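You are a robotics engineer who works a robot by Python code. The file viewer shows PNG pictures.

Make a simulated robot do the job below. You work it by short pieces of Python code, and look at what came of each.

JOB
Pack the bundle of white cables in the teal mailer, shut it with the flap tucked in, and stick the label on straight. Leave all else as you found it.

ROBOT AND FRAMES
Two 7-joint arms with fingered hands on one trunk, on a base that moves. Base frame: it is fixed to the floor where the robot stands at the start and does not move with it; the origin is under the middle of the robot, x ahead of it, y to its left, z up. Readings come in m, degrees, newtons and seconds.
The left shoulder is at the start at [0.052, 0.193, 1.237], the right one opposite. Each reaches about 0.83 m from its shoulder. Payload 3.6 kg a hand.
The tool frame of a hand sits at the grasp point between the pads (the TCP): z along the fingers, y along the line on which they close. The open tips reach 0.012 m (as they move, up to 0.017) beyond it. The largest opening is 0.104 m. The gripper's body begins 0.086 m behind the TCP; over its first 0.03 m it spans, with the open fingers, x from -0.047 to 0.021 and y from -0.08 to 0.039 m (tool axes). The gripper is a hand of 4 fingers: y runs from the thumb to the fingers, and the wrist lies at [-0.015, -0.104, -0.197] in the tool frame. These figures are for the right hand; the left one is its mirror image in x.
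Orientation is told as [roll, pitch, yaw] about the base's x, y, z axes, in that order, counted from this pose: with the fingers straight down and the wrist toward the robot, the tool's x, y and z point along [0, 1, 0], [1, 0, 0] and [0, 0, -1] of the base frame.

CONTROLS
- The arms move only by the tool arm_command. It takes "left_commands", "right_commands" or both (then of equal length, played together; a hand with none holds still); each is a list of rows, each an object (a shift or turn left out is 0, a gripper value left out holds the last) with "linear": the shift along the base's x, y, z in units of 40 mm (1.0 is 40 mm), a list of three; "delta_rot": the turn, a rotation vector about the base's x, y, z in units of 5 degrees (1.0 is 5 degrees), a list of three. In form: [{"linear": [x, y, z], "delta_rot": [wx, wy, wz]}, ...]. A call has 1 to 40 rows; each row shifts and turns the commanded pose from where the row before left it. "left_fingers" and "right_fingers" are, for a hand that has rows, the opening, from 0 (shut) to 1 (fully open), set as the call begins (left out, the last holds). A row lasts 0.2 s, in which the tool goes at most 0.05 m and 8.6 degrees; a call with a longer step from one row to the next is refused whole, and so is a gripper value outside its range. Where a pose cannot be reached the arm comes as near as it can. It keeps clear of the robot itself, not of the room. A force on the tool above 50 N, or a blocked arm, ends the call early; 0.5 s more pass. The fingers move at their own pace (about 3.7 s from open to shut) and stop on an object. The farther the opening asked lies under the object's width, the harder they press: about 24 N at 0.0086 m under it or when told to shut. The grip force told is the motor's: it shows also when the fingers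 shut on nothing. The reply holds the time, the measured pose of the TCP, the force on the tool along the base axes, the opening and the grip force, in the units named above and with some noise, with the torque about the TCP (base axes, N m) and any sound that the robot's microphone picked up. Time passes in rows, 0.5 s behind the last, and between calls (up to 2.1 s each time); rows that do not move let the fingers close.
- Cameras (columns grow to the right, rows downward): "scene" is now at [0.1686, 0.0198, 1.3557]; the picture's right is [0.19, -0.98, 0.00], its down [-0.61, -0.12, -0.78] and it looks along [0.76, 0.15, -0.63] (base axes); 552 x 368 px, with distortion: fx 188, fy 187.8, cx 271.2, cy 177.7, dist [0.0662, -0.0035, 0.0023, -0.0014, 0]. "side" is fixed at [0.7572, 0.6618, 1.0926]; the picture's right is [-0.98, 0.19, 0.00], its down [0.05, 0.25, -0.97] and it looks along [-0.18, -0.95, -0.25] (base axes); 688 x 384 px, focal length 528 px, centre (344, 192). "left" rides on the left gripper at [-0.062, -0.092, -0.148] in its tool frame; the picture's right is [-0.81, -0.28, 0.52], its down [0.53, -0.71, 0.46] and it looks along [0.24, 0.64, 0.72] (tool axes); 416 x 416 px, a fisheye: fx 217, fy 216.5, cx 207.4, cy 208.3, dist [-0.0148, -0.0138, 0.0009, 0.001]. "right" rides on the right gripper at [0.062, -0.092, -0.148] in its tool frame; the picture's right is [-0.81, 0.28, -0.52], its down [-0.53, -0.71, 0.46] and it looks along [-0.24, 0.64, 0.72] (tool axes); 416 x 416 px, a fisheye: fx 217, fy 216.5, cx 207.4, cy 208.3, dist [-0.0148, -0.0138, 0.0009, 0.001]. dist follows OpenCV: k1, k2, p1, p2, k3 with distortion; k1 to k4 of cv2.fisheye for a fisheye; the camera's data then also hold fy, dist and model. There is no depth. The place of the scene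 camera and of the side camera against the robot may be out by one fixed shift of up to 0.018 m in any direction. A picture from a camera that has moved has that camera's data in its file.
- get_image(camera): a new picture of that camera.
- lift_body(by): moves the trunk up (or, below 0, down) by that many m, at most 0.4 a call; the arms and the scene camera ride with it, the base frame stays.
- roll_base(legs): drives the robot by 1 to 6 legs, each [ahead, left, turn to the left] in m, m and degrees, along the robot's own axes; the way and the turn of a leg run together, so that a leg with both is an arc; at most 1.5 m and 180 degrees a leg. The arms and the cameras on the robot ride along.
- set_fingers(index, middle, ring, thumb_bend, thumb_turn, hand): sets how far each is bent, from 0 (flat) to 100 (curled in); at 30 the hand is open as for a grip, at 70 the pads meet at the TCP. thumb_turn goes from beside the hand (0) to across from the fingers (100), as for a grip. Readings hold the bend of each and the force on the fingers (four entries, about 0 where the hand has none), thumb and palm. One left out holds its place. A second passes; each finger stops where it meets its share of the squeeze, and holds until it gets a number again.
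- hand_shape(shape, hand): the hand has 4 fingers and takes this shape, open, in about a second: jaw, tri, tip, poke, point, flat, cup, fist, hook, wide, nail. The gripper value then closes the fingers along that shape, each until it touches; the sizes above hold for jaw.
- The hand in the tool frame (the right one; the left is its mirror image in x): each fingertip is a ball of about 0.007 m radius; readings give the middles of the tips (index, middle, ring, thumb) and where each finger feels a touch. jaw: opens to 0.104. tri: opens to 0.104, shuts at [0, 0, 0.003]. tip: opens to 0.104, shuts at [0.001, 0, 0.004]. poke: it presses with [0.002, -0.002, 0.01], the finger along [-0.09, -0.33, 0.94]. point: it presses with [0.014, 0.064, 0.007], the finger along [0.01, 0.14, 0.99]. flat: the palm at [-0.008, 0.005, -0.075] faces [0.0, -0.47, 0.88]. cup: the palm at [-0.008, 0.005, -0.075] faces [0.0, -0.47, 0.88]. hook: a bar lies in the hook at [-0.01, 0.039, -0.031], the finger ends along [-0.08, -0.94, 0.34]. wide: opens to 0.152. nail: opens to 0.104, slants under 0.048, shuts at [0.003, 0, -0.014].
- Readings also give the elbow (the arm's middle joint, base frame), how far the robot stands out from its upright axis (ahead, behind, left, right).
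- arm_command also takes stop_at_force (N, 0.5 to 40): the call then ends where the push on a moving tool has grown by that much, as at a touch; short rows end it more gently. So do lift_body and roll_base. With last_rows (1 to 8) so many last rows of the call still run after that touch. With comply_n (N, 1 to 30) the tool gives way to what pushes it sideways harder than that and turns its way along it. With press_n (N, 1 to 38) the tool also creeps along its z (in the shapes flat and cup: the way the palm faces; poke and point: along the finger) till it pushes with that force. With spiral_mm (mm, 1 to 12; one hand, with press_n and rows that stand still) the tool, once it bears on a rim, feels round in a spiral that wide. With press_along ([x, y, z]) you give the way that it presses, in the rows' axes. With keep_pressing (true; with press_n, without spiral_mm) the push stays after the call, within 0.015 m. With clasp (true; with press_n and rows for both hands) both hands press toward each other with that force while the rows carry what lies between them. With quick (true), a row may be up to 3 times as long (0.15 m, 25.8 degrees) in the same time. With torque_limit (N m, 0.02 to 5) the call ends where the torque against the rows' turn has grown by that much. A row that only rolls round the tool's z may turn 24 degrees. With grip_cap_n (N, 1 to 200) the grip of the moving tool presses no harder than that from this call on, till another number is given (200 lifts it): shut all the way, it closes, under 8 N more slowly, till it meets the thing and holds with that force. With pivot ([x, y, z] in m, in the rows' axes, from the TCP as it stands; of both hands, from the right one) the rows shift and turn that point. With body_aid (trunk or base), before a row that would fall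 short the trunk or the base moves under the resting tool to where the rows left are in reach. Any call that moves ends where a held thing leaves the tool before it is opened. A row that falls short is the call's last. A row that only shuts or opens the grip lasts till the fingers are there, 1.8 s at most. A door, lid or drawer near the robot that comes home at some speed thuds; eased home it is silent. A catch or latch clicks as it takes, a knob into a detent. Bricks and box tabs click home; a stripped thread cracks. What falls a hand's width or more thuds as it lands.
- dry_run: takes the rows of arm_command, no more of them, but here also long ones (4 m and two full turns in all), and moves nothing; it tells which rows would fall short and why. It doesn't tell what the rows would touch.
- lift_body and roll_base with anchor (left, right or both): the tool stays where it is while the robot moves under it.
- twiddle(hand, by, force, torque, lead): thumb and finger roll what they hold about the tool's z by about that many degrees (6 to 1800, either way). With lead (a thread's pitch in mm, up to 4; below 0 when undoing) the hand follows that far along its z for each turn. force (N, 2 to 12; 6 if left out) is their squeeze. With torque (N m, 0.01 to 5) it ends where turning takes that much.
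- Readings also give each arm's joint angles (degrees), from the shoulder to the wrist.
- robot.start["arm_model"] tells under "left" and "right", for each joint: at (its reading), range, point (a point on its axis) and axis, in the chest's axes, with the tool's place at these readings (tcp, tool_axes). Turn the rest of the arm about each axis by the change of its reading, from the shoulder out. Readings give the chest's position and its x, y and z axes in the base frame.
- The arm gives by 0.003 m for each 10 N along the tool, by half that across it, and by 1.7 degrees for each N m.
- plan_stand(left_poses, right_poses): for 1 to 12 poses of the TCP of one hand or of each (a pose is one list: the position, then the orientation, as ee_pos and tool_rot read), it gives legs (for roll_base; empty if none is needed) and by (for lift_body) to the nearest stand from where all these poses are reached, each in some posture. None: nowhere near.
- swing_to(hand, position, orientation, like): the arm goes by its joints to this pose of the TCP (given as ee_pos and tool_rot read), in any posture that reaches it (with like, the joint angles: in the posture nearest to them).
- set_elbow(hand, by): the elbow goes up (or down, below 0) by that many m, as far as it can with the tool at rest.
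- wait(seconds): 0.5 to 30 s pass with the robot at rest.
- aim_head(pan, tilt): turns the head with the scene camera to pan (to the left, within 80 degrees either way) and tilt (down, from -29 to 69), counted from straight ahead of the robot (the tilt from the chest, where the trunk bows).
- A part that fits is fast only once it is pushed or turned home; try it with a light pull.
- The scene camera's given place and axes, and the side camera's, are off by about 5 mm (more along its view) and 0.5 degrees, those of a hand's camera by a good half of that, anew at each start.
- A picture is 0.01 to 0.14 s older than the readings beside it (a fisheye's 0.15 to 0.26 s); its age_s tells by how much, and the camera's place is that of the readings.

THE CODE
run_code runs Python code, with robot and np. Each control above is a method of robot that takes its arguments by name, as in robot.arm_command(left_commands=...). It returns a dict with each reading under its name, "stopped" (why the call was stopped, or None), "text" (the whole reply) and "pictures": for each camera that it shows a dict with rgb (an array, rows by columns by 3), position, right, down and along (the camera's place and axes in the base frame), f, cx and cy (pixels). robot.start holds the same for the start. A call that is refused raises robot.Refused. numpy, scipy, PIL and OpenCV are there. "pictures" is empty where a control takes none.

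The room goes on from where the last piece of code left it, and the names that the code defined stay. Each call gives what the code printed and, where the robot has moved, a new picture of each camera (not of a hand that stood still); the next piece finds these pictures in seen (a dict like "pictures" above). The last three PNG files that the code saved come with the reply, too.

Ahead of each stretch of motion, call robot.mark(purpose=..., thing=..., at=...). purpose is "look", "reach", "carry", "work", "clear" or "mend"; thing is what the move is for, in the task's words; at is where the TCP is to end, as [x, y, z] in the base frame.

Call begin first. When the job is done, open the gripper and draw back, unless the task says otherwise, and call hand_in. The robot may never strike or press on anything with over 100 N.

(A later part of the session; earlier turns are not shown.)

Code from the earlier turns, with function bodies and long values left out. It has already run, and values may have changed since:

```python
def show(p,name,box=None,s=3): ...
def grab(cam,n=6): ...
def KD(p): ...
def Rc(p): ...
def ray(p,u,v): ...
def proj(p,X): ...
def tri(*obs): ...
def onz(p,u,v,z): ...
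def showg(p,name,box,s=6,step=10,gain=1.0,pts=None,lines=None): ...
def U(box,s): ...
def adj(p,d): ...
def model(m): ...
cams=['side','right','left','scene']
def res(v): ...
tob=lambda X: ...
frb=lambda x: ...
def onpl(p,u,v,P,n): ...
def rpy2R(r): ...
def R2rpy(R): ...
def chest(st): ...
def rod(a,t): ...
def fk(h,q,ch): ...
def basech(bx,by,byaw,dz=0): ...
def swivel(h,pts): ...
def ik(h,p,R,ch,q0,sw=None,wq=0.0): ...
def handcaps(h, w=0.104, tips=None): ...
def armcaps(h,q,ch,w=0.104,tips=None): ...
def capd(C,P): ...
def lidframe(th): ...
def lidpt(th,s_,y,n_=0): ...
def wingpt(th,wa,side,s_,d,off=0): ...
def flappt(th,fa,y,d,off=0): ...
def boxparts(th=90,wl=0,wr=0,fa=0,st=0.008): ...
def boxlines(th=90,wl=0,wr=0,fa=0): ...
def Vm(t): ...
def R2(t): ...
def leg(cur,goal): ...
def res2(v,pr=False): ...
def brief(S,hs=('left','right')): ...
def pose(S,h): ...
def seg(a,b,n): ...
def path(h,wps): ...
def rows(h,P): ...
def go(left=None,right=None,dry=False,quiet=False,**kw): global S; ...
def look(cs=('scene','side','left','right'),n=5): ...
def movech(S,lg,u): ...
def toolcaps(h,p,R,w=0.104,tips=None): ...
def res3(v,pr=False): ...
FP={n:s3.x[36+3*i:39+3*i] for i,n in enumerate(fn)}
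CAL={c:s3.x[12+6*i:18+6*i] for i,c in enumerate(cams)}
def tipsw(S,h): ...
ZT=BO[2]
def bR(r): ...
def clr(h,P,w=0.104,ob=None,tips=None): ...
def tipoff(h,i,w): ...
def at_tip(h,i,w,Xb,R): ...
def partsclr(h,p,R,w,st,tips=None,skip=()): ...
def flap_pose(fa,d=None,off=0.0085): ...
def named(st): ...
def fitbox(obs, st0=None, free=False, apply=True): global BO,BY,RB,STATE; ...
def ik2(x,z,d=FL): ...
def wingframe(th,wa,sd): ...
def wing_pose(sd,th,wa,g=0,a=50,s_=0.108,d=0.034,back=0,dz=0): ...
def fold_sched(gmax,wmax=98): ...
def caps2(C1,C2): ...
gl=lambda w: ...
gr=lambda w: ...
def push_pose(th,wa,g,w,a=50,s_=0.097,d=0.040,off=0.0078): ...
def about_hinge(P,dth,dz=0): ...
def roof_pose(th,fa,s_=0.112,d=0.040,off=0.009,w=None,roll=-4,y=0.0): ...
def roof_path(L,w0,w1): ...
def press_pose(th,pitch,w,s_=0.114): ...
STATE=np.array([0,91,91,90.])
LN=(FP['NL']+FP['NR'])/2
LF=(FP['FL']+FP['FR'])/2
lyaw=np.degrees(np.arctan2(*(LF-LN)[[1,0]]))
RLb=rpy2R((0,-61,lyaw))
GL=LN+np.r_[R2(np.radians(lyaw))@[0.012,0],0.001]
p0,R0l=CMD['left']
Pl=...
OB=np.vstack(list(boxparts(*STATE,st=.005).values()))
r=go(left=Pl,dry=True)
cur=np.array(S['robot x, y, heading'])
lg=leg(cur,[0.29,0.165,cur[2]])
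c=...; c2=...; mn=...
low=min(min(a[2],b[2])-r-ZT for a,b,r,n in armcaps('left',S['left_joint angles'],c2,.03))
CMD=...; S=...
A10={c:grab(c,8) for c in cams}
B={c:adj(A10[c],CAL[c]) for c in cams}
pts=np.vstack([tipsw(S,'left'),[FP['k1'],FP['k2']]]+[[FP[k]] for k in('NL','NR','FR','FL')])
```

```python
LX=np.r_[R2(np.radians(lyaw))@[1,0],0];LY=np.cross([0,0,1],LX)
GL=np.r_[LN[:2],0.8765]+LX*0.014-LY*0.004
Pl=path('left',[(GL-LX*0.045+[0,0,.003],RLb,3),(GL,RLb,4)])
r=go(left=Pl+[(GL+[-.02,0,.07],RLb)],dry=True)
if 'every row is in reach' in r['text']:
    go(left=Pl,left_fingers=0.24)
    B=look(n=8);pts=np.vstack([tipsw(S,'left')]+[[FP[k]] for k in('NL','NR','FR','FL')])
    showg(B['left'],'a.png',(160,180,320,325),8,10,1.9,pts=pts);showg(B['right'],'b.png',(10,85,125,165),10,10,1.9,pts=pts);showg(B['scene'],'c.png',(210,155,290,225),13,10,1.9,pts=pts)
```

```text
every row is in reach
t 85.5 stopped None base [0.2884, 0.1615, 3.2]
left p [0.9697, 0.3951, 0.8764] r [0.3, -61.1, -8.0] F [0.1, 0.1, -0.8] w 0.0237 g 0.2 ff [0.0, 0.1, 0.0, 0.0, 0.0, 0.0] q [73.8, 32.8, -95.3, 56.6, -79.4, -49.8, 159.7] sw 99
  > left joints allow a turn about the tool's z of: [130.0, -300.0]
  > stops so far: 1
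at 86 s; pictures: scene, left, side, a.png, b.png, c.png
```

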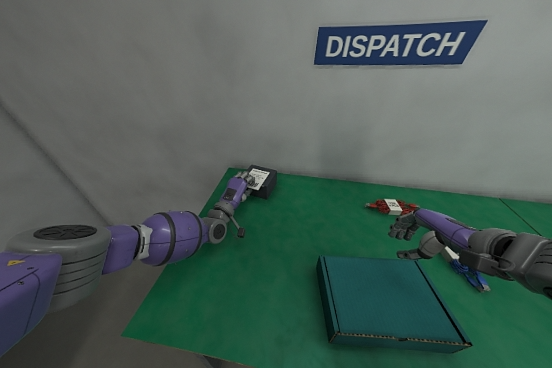

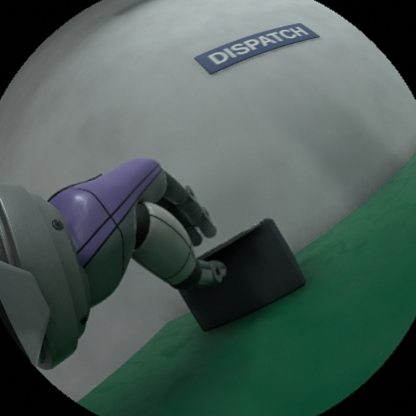

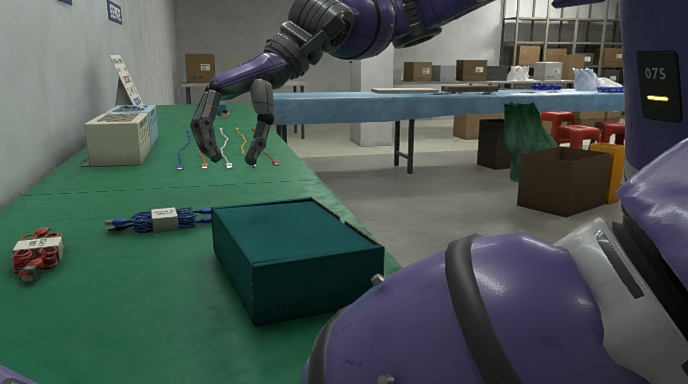

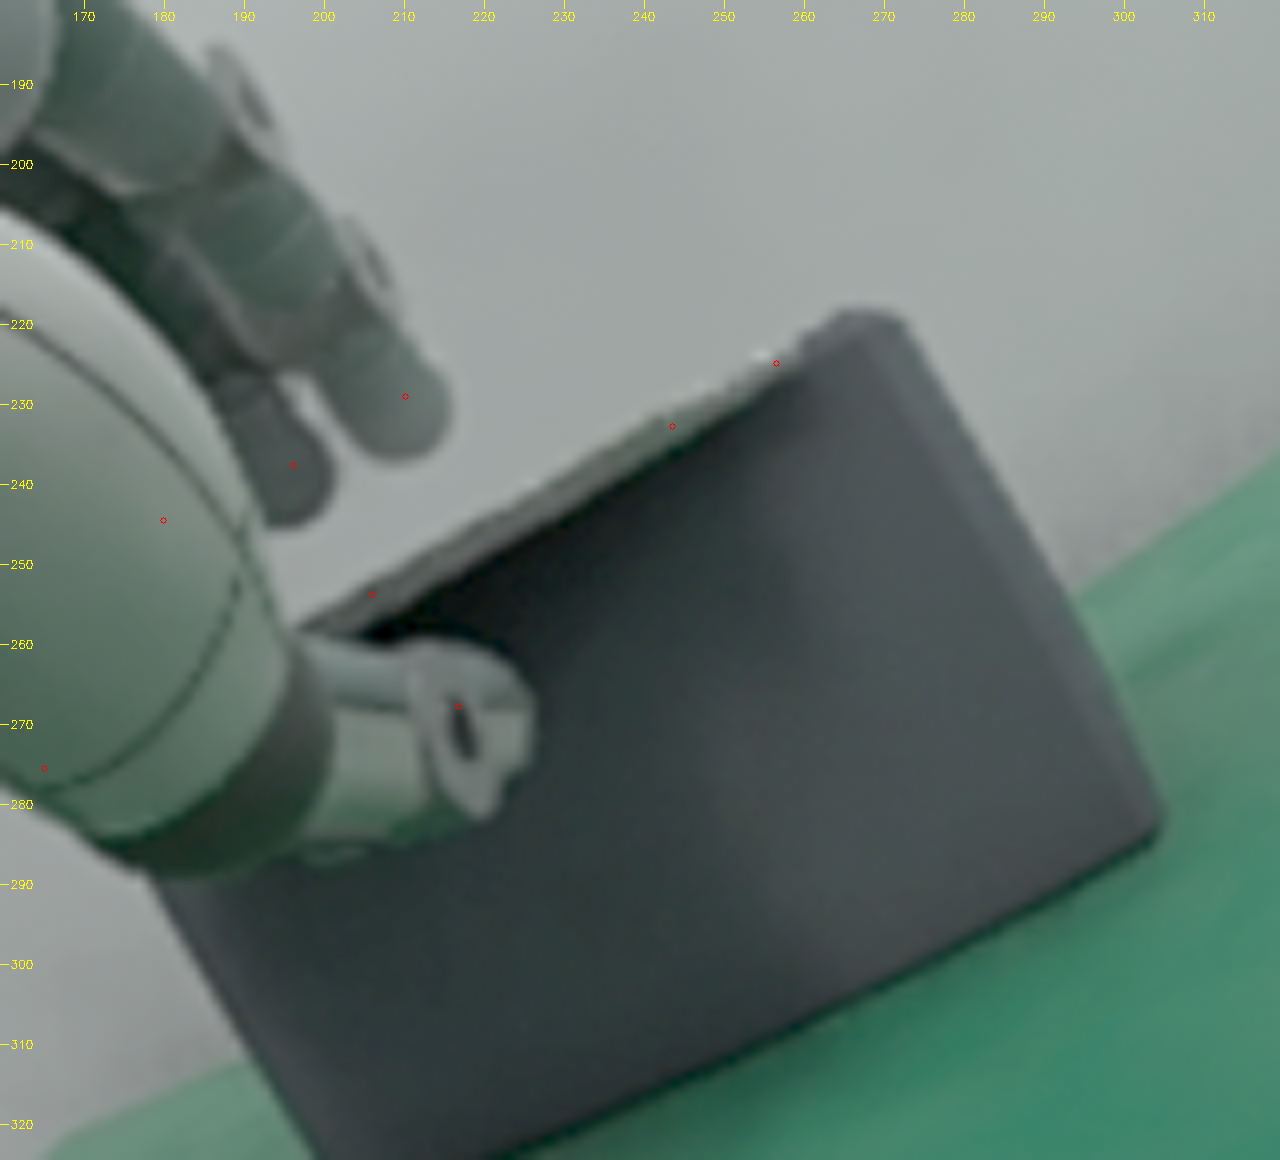

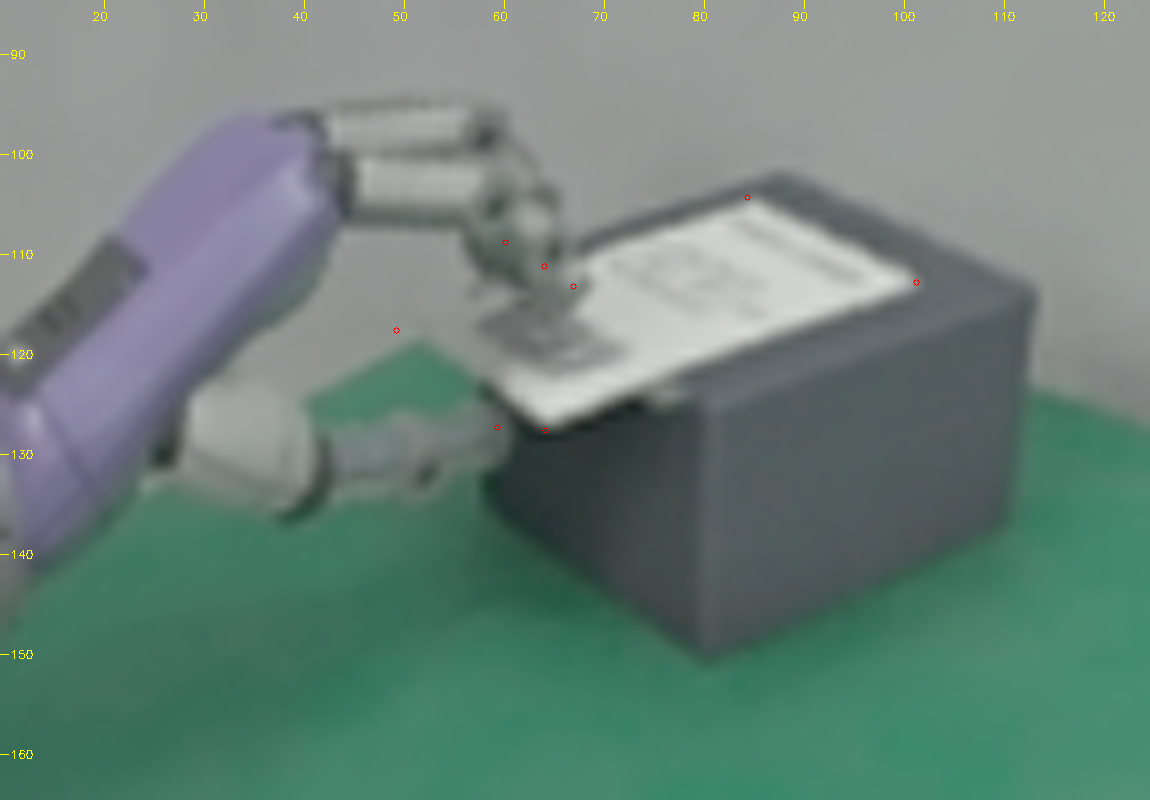

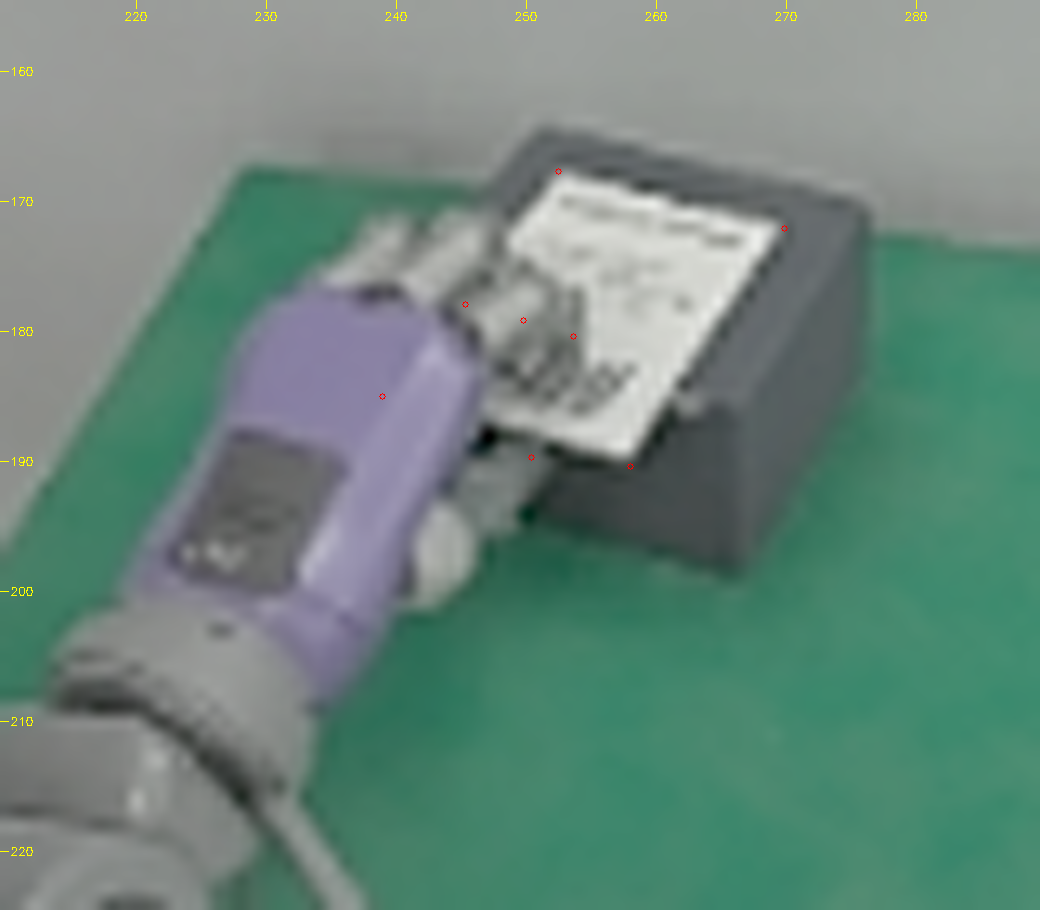

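```python
go(left=path('left',[(None,None,3)]),left_fingers=0,grip_cap_n=8);print(S['left_fingertips'])
def showlab():
    global B
    B=look(n=8);pts=tipsw(S,'left')
    showg(B['left'],'a.png',(140,180,330,350),6,10,1.7,pts=pts);showg(B['right'],'b.png',(10,65,125,165),10,10,1.7,pts=pts);showg(B['scene'],'c.png',(205,145,290,225),12,10,1.7,pts=pts)
showlab()
```

```text
t 87.5 stopped None base [0.2884, 0.1615, 3.2]
left p [0.9694, 0.3962, 0.8808] r [0.1, -61.5, -7.7] F [-0.1, 0.9, 4.5] w 0.0 g 8.1 ff [9.9, 1.9, 1.2, 0.0, 7.7, 0.0] q [73.8, 32.9, -95.2, 56.9, -79.4, -50.1, 159.5] sw 99
  > left_mean force: [-0.31, -0.06, 2.29]
  > left_touch: [[-0.0058, 0.0002, 0.006], [0.0109, 0.0, 0.006], [0.0268, -0.002, 0.0014], [-0.0004, -0.0056, -0.005]]
  > right_mean force: [-0.12, -0.04, -0.17]
  > left joints allow a turn about the tool's z of: [130.0, -300.0]
  > stops so far: 1
[[-0.0053, 0.0035, 0.0043], [0.0105, 0.0051, 0.0033], [0.0279, 0.004, 0.0005], [0.0, -0.0077, 0.0032]]
at 88 s; pictures: scene, left, side, a.png, b.png, c.png
```

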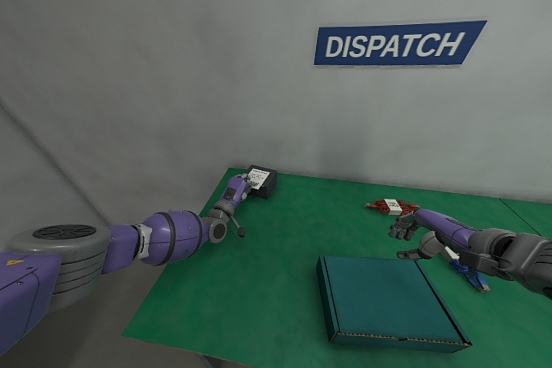

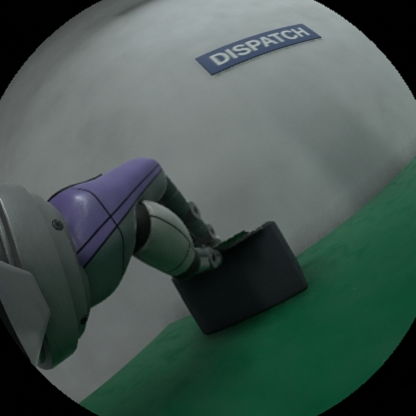

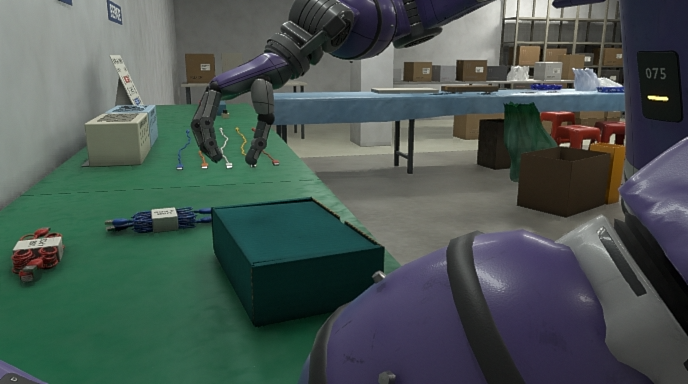

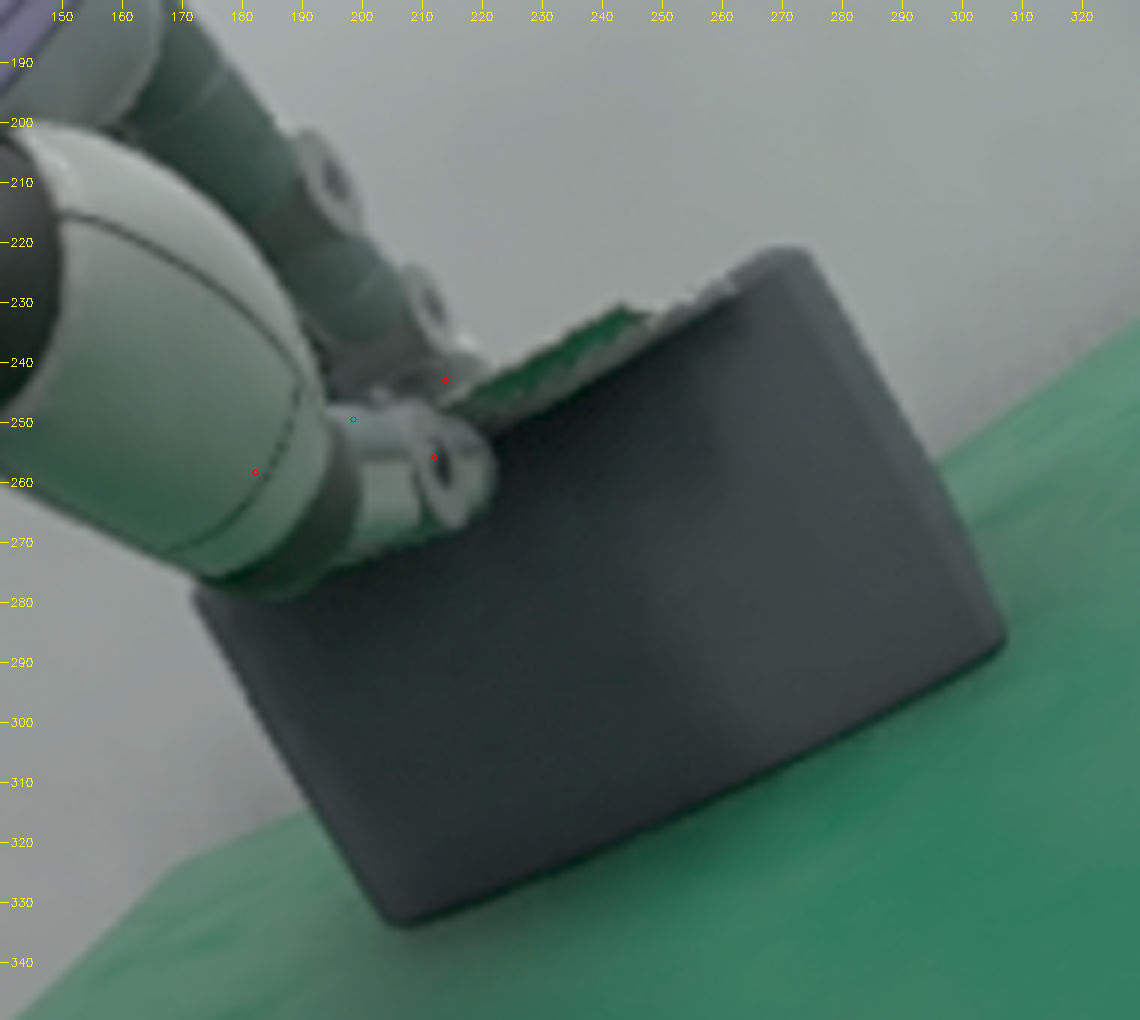

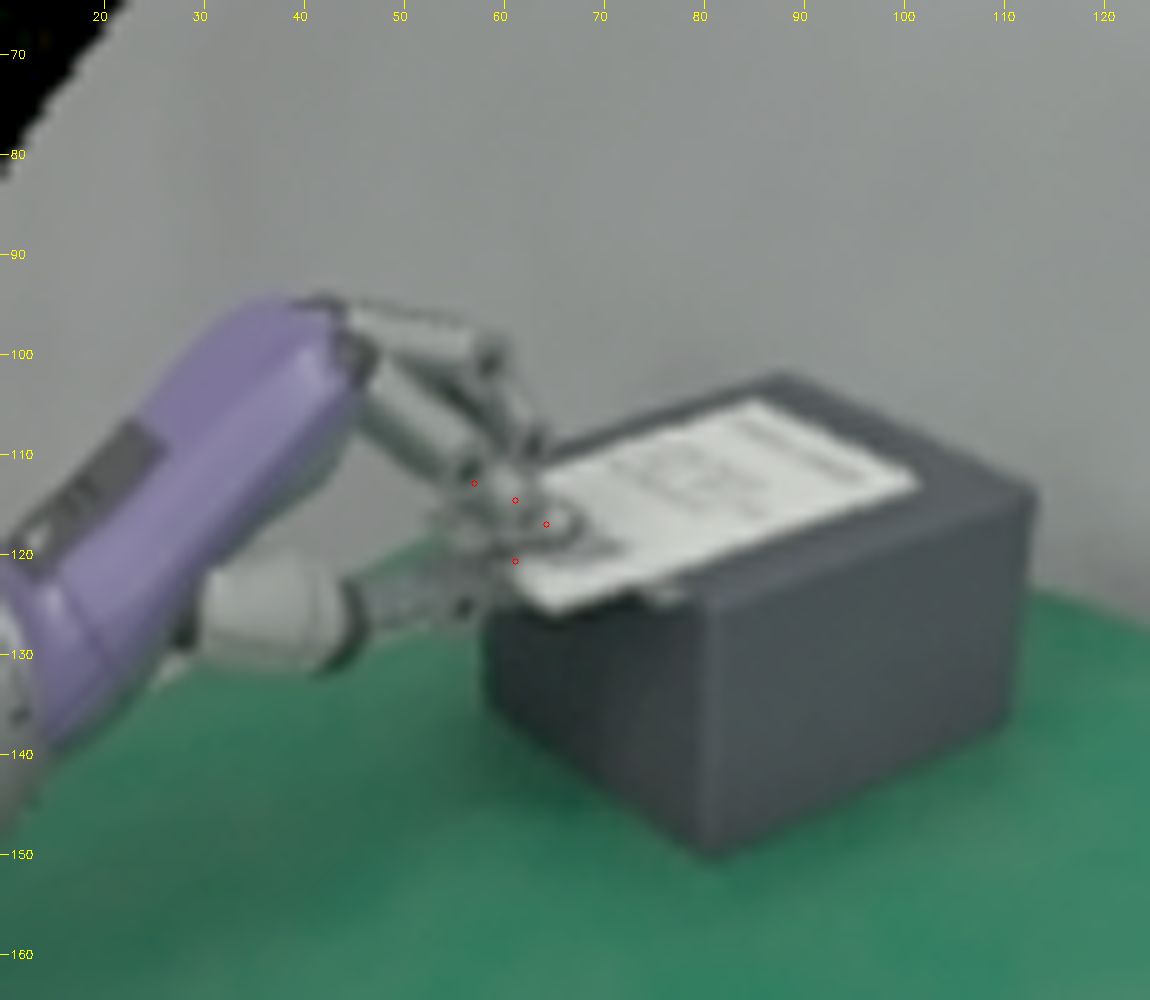

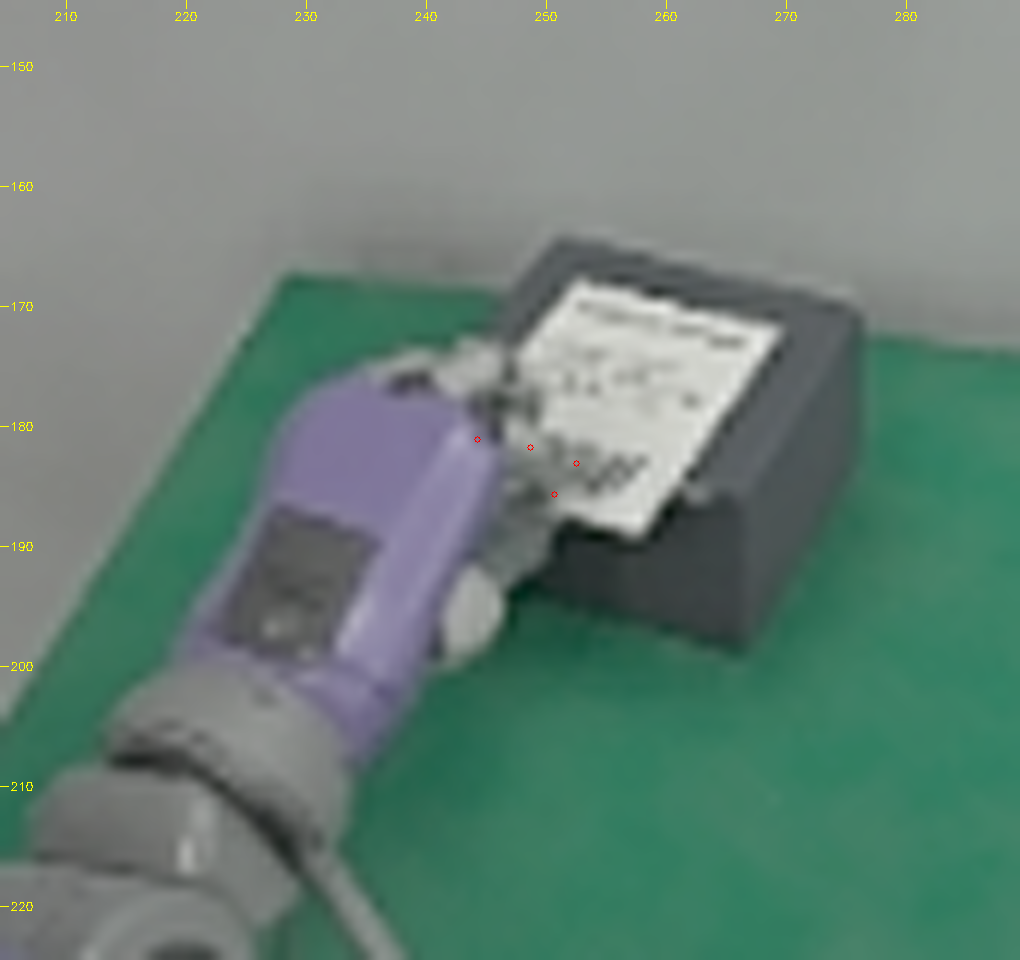

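```python
robot.mark(purpose='carry',thing='label',at=frb([0.036,0,0.088]).tolist())
Pl=path('left',[(GL+LX*0.003+[0,0,.014],None,2),(GL+LX*0.012+[0,0,.05],None,4),(GL+LX*0.008+[0,0,.075],None,2)])
go(left=Pl,stop_at_force=12);print(S['left_fingertips']);showlab()
```

```text
t 91.0 stopped None base [0.2884, 0.1615, 3.2]
left p [0.9783, 0.3961, 0.9509] r [0.1, -61.1, -7.8] F [0.2, 0.2, 0.3] w 0.0 g 8.0 ff [6.2, 1.9, 0.0, 0.1, 8.2, 0.1] q [79.6, 40.8, -92.3, 72.6, -69.6, -44.5, 146.7] sw 96
  > left_touch: [[-0.0045, -0.0022, 0.0039], [0.0116, 0.0003, 0.003], -, [-0.0009, -0.0026, 0.0036]]
  > left joints allow a turn about the tool's z of: [120.0, -300.0]
  > stops so far: 1
[[-0.0049, 0.0023, 0.0039], [0.01, 0.0049, 0.0036], [0.027, 0.0015, -0.0016], [0.0, -0.0071, 0.003]]
at 91 s; pictures: scene, left, side, a.png, b.png, c.png
```

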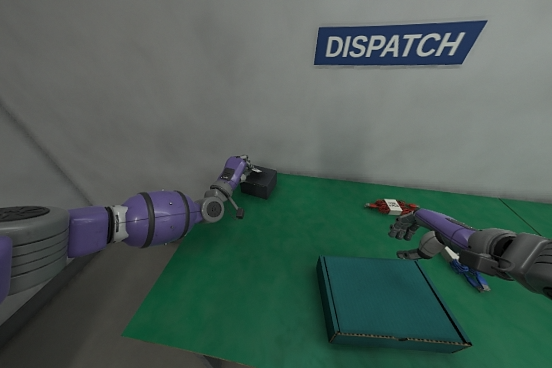

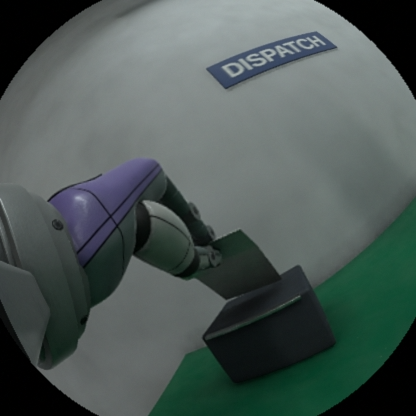

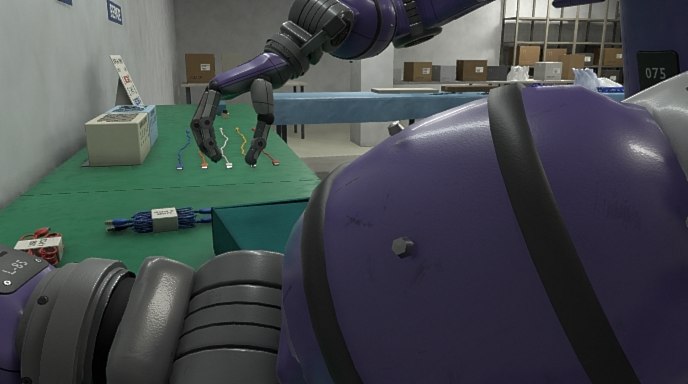

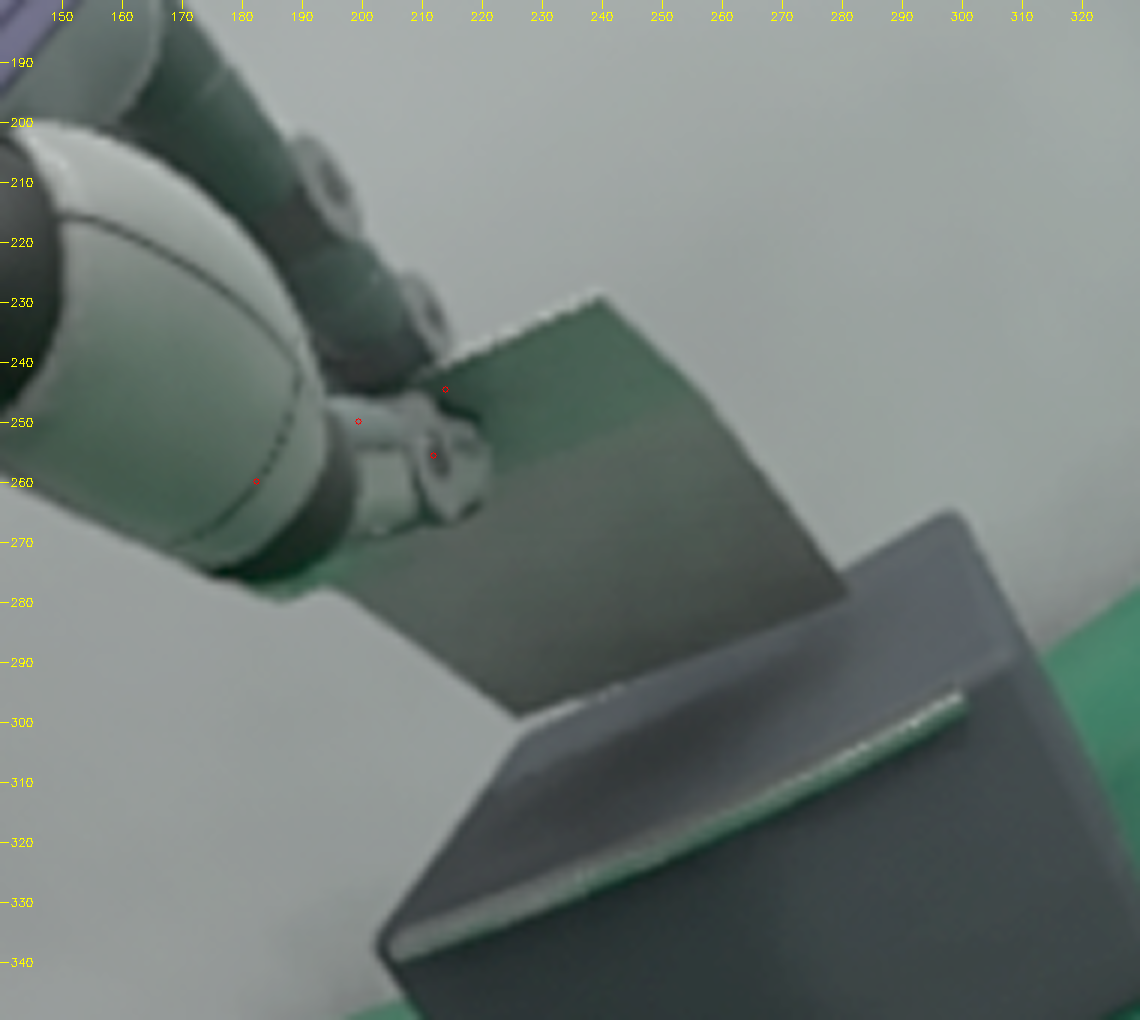

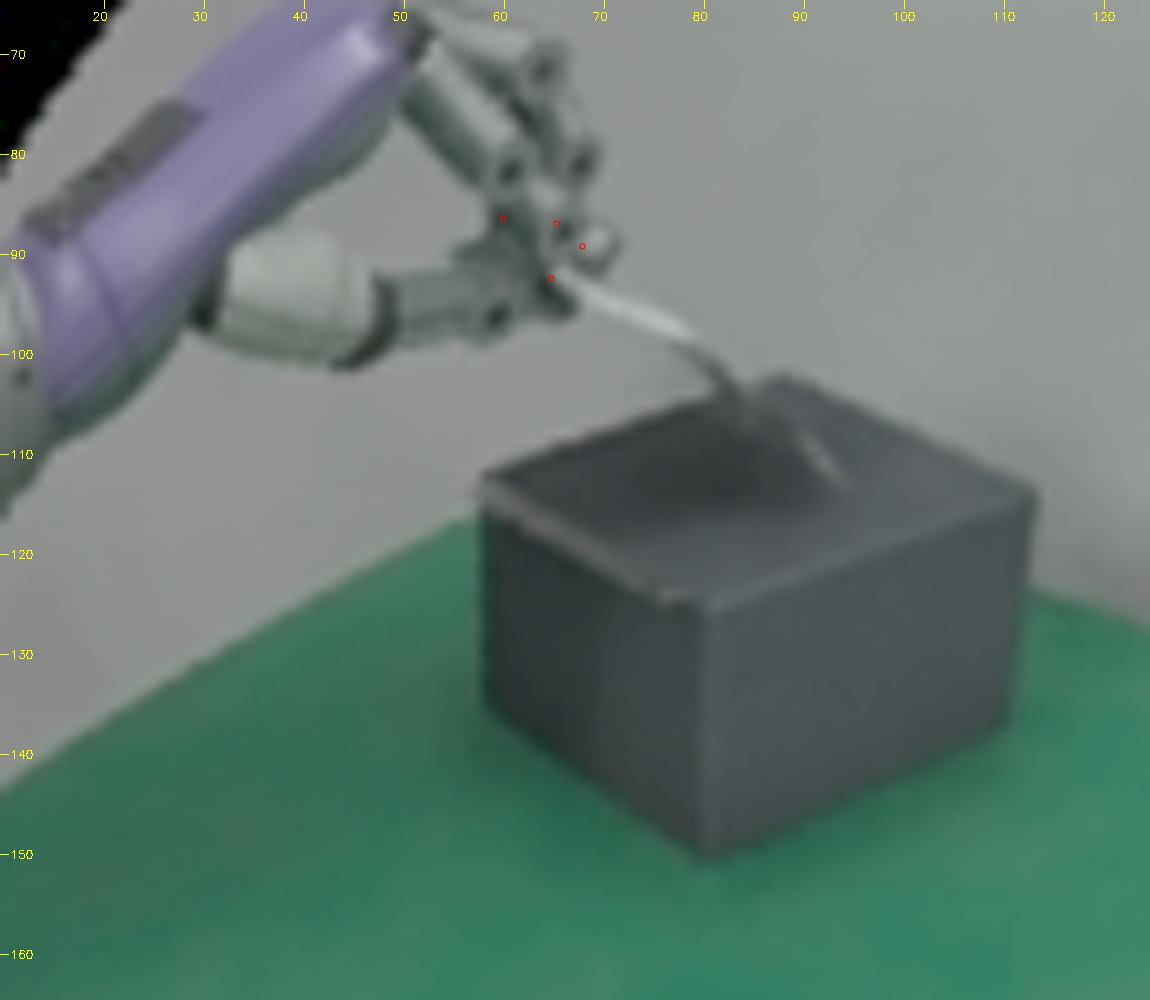

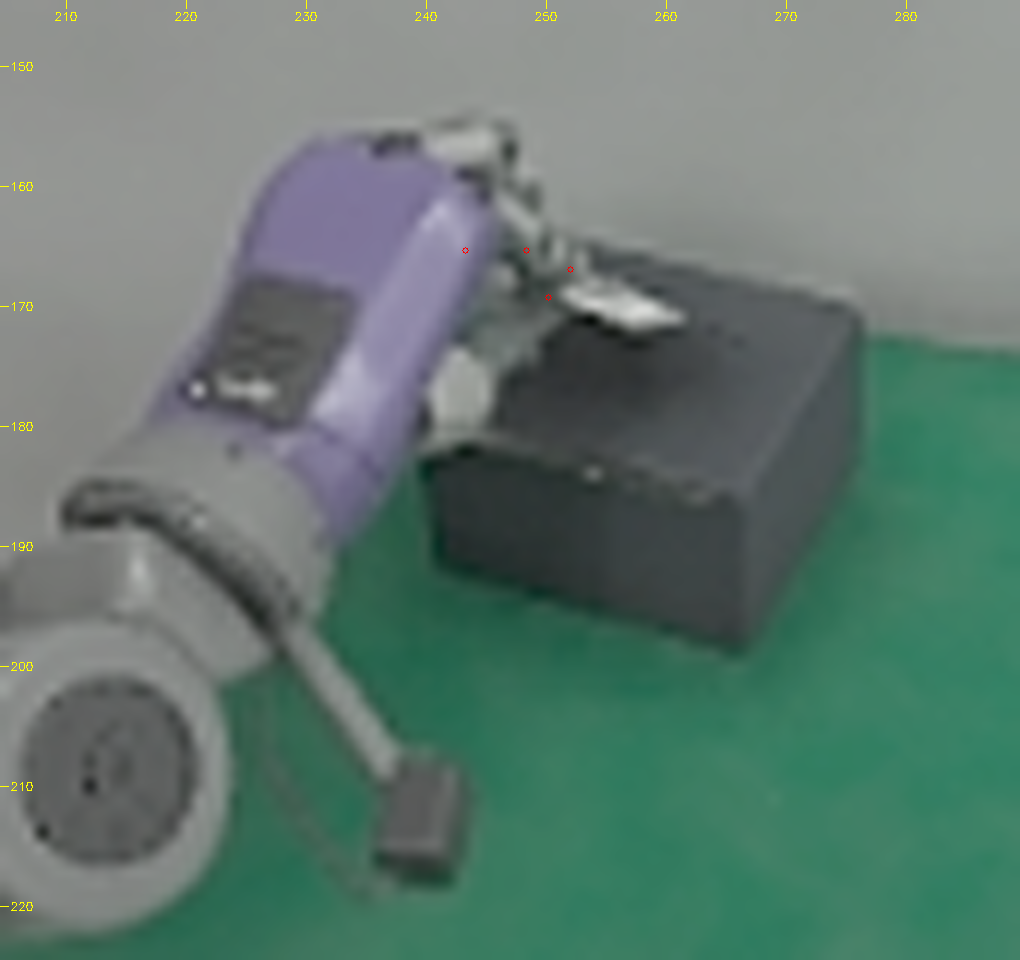

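```python
B11=B;S11=S
RQ=bR((0,-61,0));cur=np.array(S['robot x, y, heading']);goal=np.array([0.16,-0.09,cur[2]]);T0=frb([0.035,0,0.175])
Pl=path('left',[(CMD['left'][0]+[-.03,-.012,.02],None,2),(T0-np.r_[goal[:2]-cur[:2],0],RQ,7)])
r=go(left=Pl,dry=True)
if 'every row is in reach' in r['text']:
    go(left=Pl)
    if not S['stopped']:
        S=robot.roll_base(legs=[leg(cur,goal)]);brief(S);CMD={h:pose(S,h) for h in('left','right')}
```

```text
every row is in reach
t 93.3 stopped None base [0.2884, 0.1615, 3.2]
left p [0.7921, 0.2405, 0.976] r [-0.2, -61.0, 13.0] F [0.1, -0.3, -0.4] w 0.0 g 7.8 ff [5.7, 2.3, 0.0, 0.0, 8.2, 0.1] q [66.3, 27.0, -93.3, 112.3, -53.5, -99.1, 94.4] sw 67
  > left_touch: [[-0.0052, -0.0015, 0.0033], [0.0102, -0.0002, 0.0035], -, [-0.0012, -0.002, 0.0031]]
  > left joints allow a turn about the tool's z of: [240.0, -140.0]
  > stops so far: 1
t 95.8 stopped None base [0.1617, -0.0849, 3.3]
left p [0.6607, -0.0125, 0.9766] r [0.0, -61.0, 13.1] F [1.0, -0.1, -0.3] w 0.0 g 8.1 ff [5.5, 2.3, 0.1, 0.0, 7.9, 0.0] q [66.2, 26.7, -93.1, 112.1, -53.5, -99.4, 94.1] sw 67
right p [0.6404, -0.2744, 0.9627] r [15.1, -8.5, 4.7] F [-0.2, 0.4, -0.1] w 0.0271 g 0.2 ff [0.0, 0.1, 0.1, 0.0, 0.0, 0.0] q [56.7, 72.3, -50.6, 126.7, 39.8, -49.0, 63.8] sw 84
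  > left_touch: [[-0.0042, -0.0027, 0.0043], [0.0113, -0.0002, 0.0026], -, [-0.0009, -0.0022, 0.0025]]
  > stops so far: 1
at 96 s; pictures: scene, right, left, side
```

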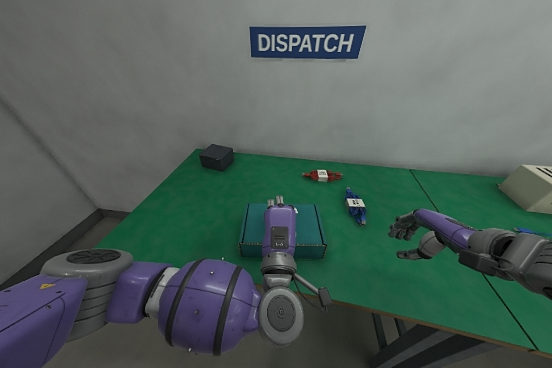

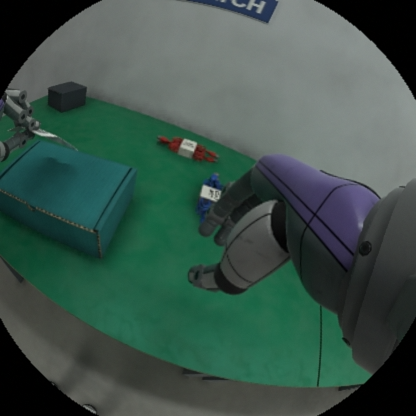

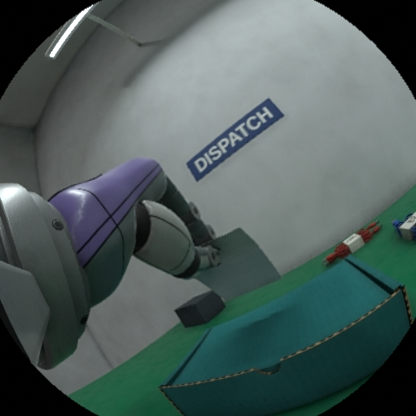

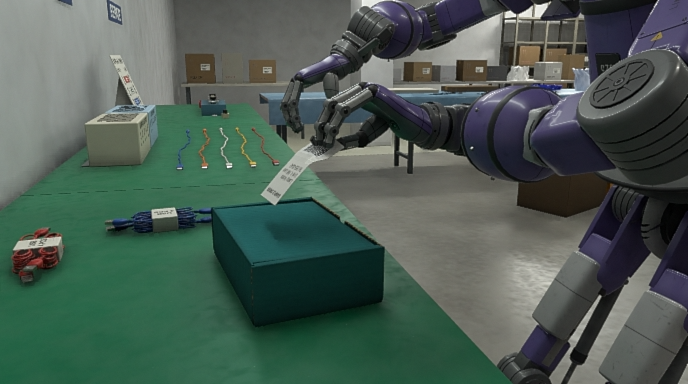

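```python
B=look(n=10);B12=B;S12=S
showg(B['side'],'a.png',(250,115,360,215),11,10,1.5)
showg(B['left'],'b.png',(150,215,416,416),5,10,1.9)
showg(B['right'],'c.png',(0,100,150,265),7,10,1.8)
```

```text
at 96 s; pictures: a.png, b.png, c.png
```

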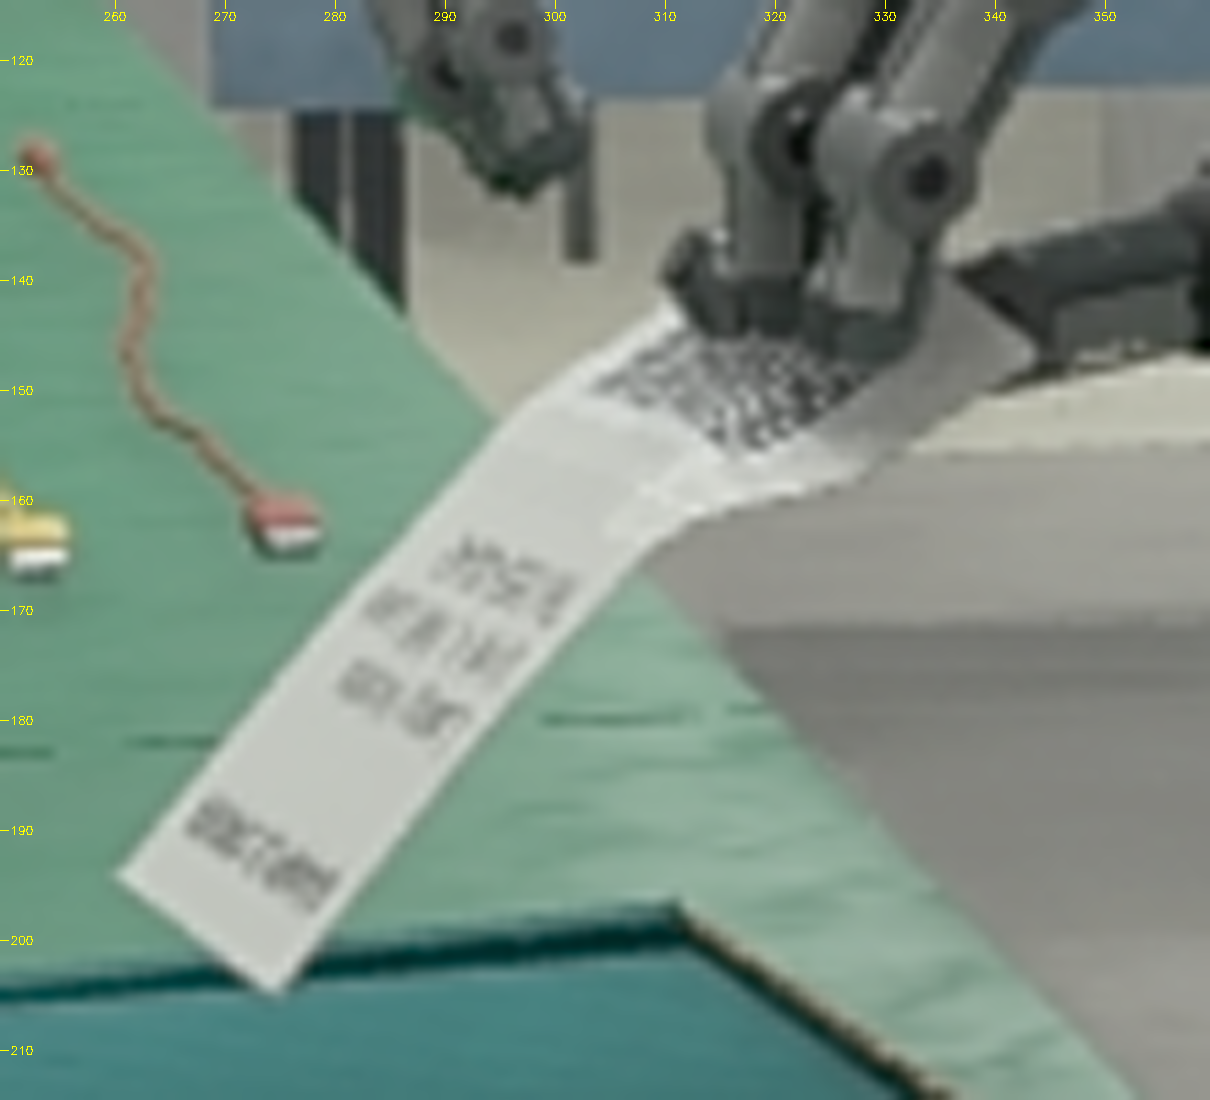

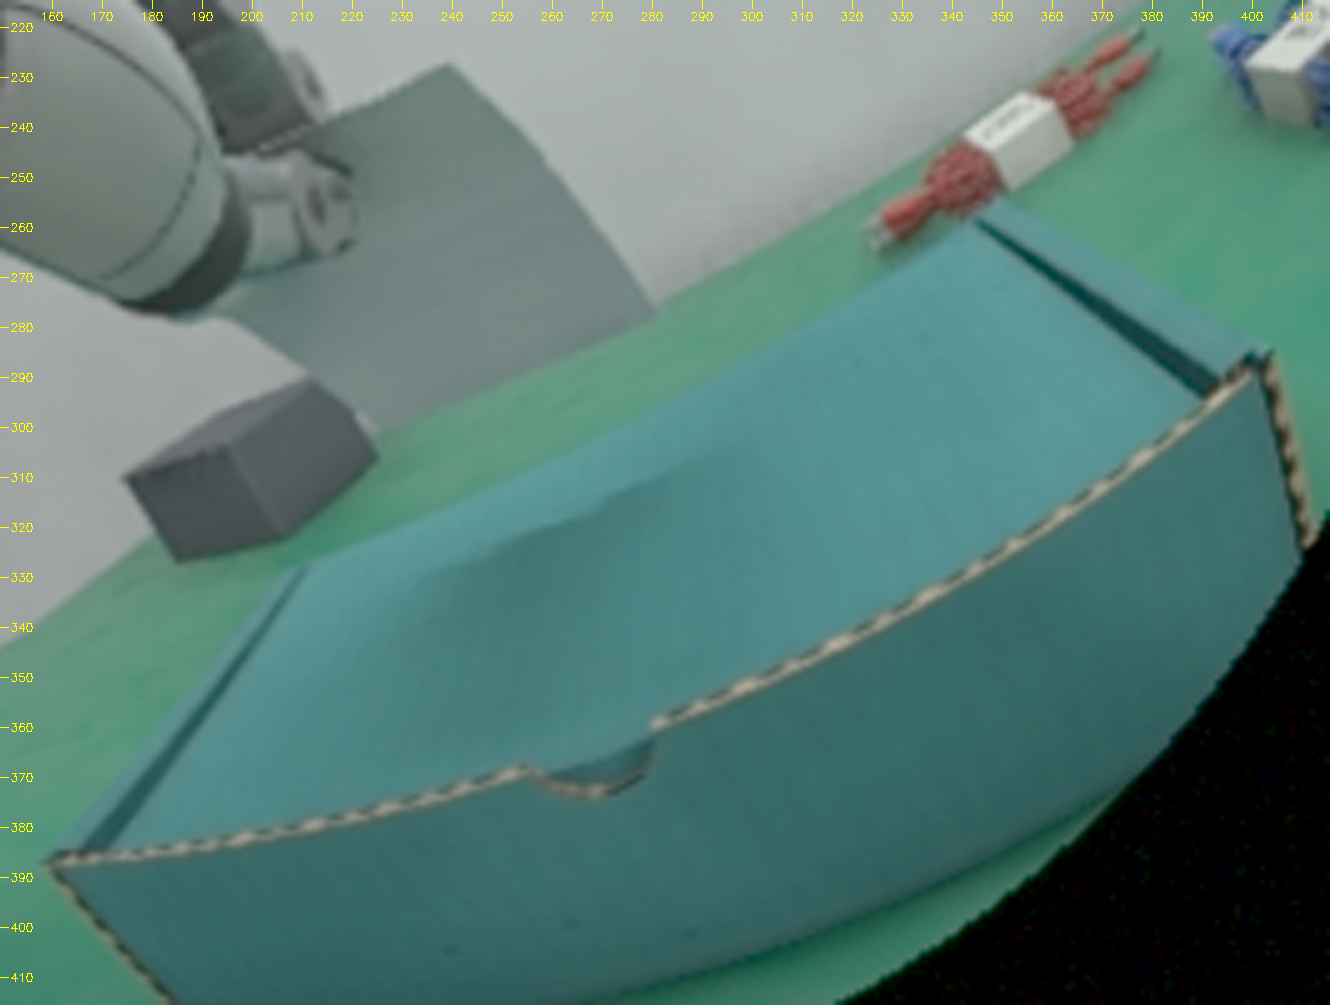

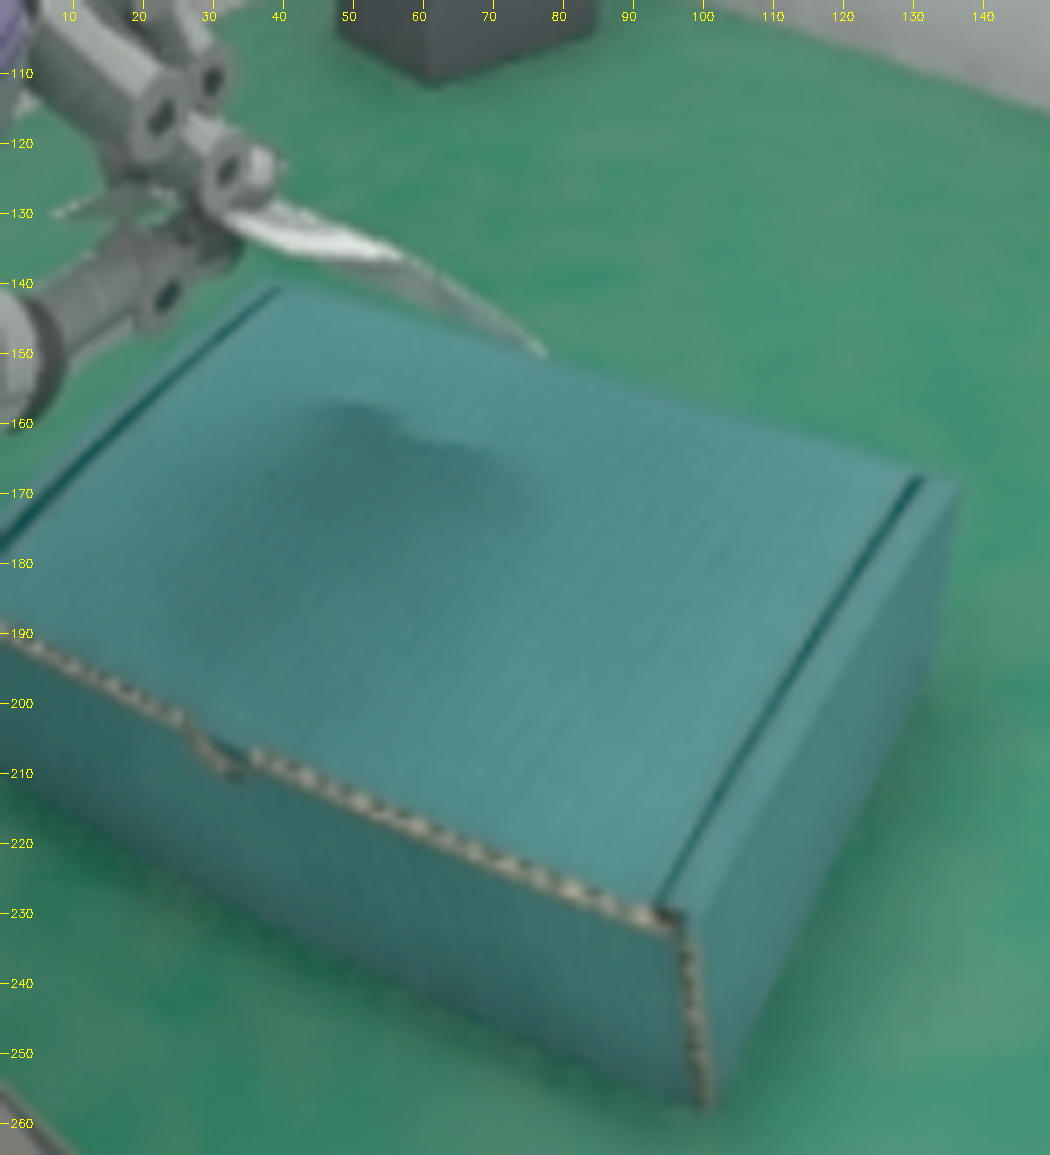

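```python
showg(B['side'],'a.png',(200,185,400,335),6,10,1.9)
showg(B['scene'],'b.png',(230,190,340,270),11,10,1.9)
showg(adj(A10['scene'],CAL['scene']),'c.png',(305,245,485,360),7,10,1.9)
```

```text
at 96 s; pictures: a.png, b.png, c.png
```

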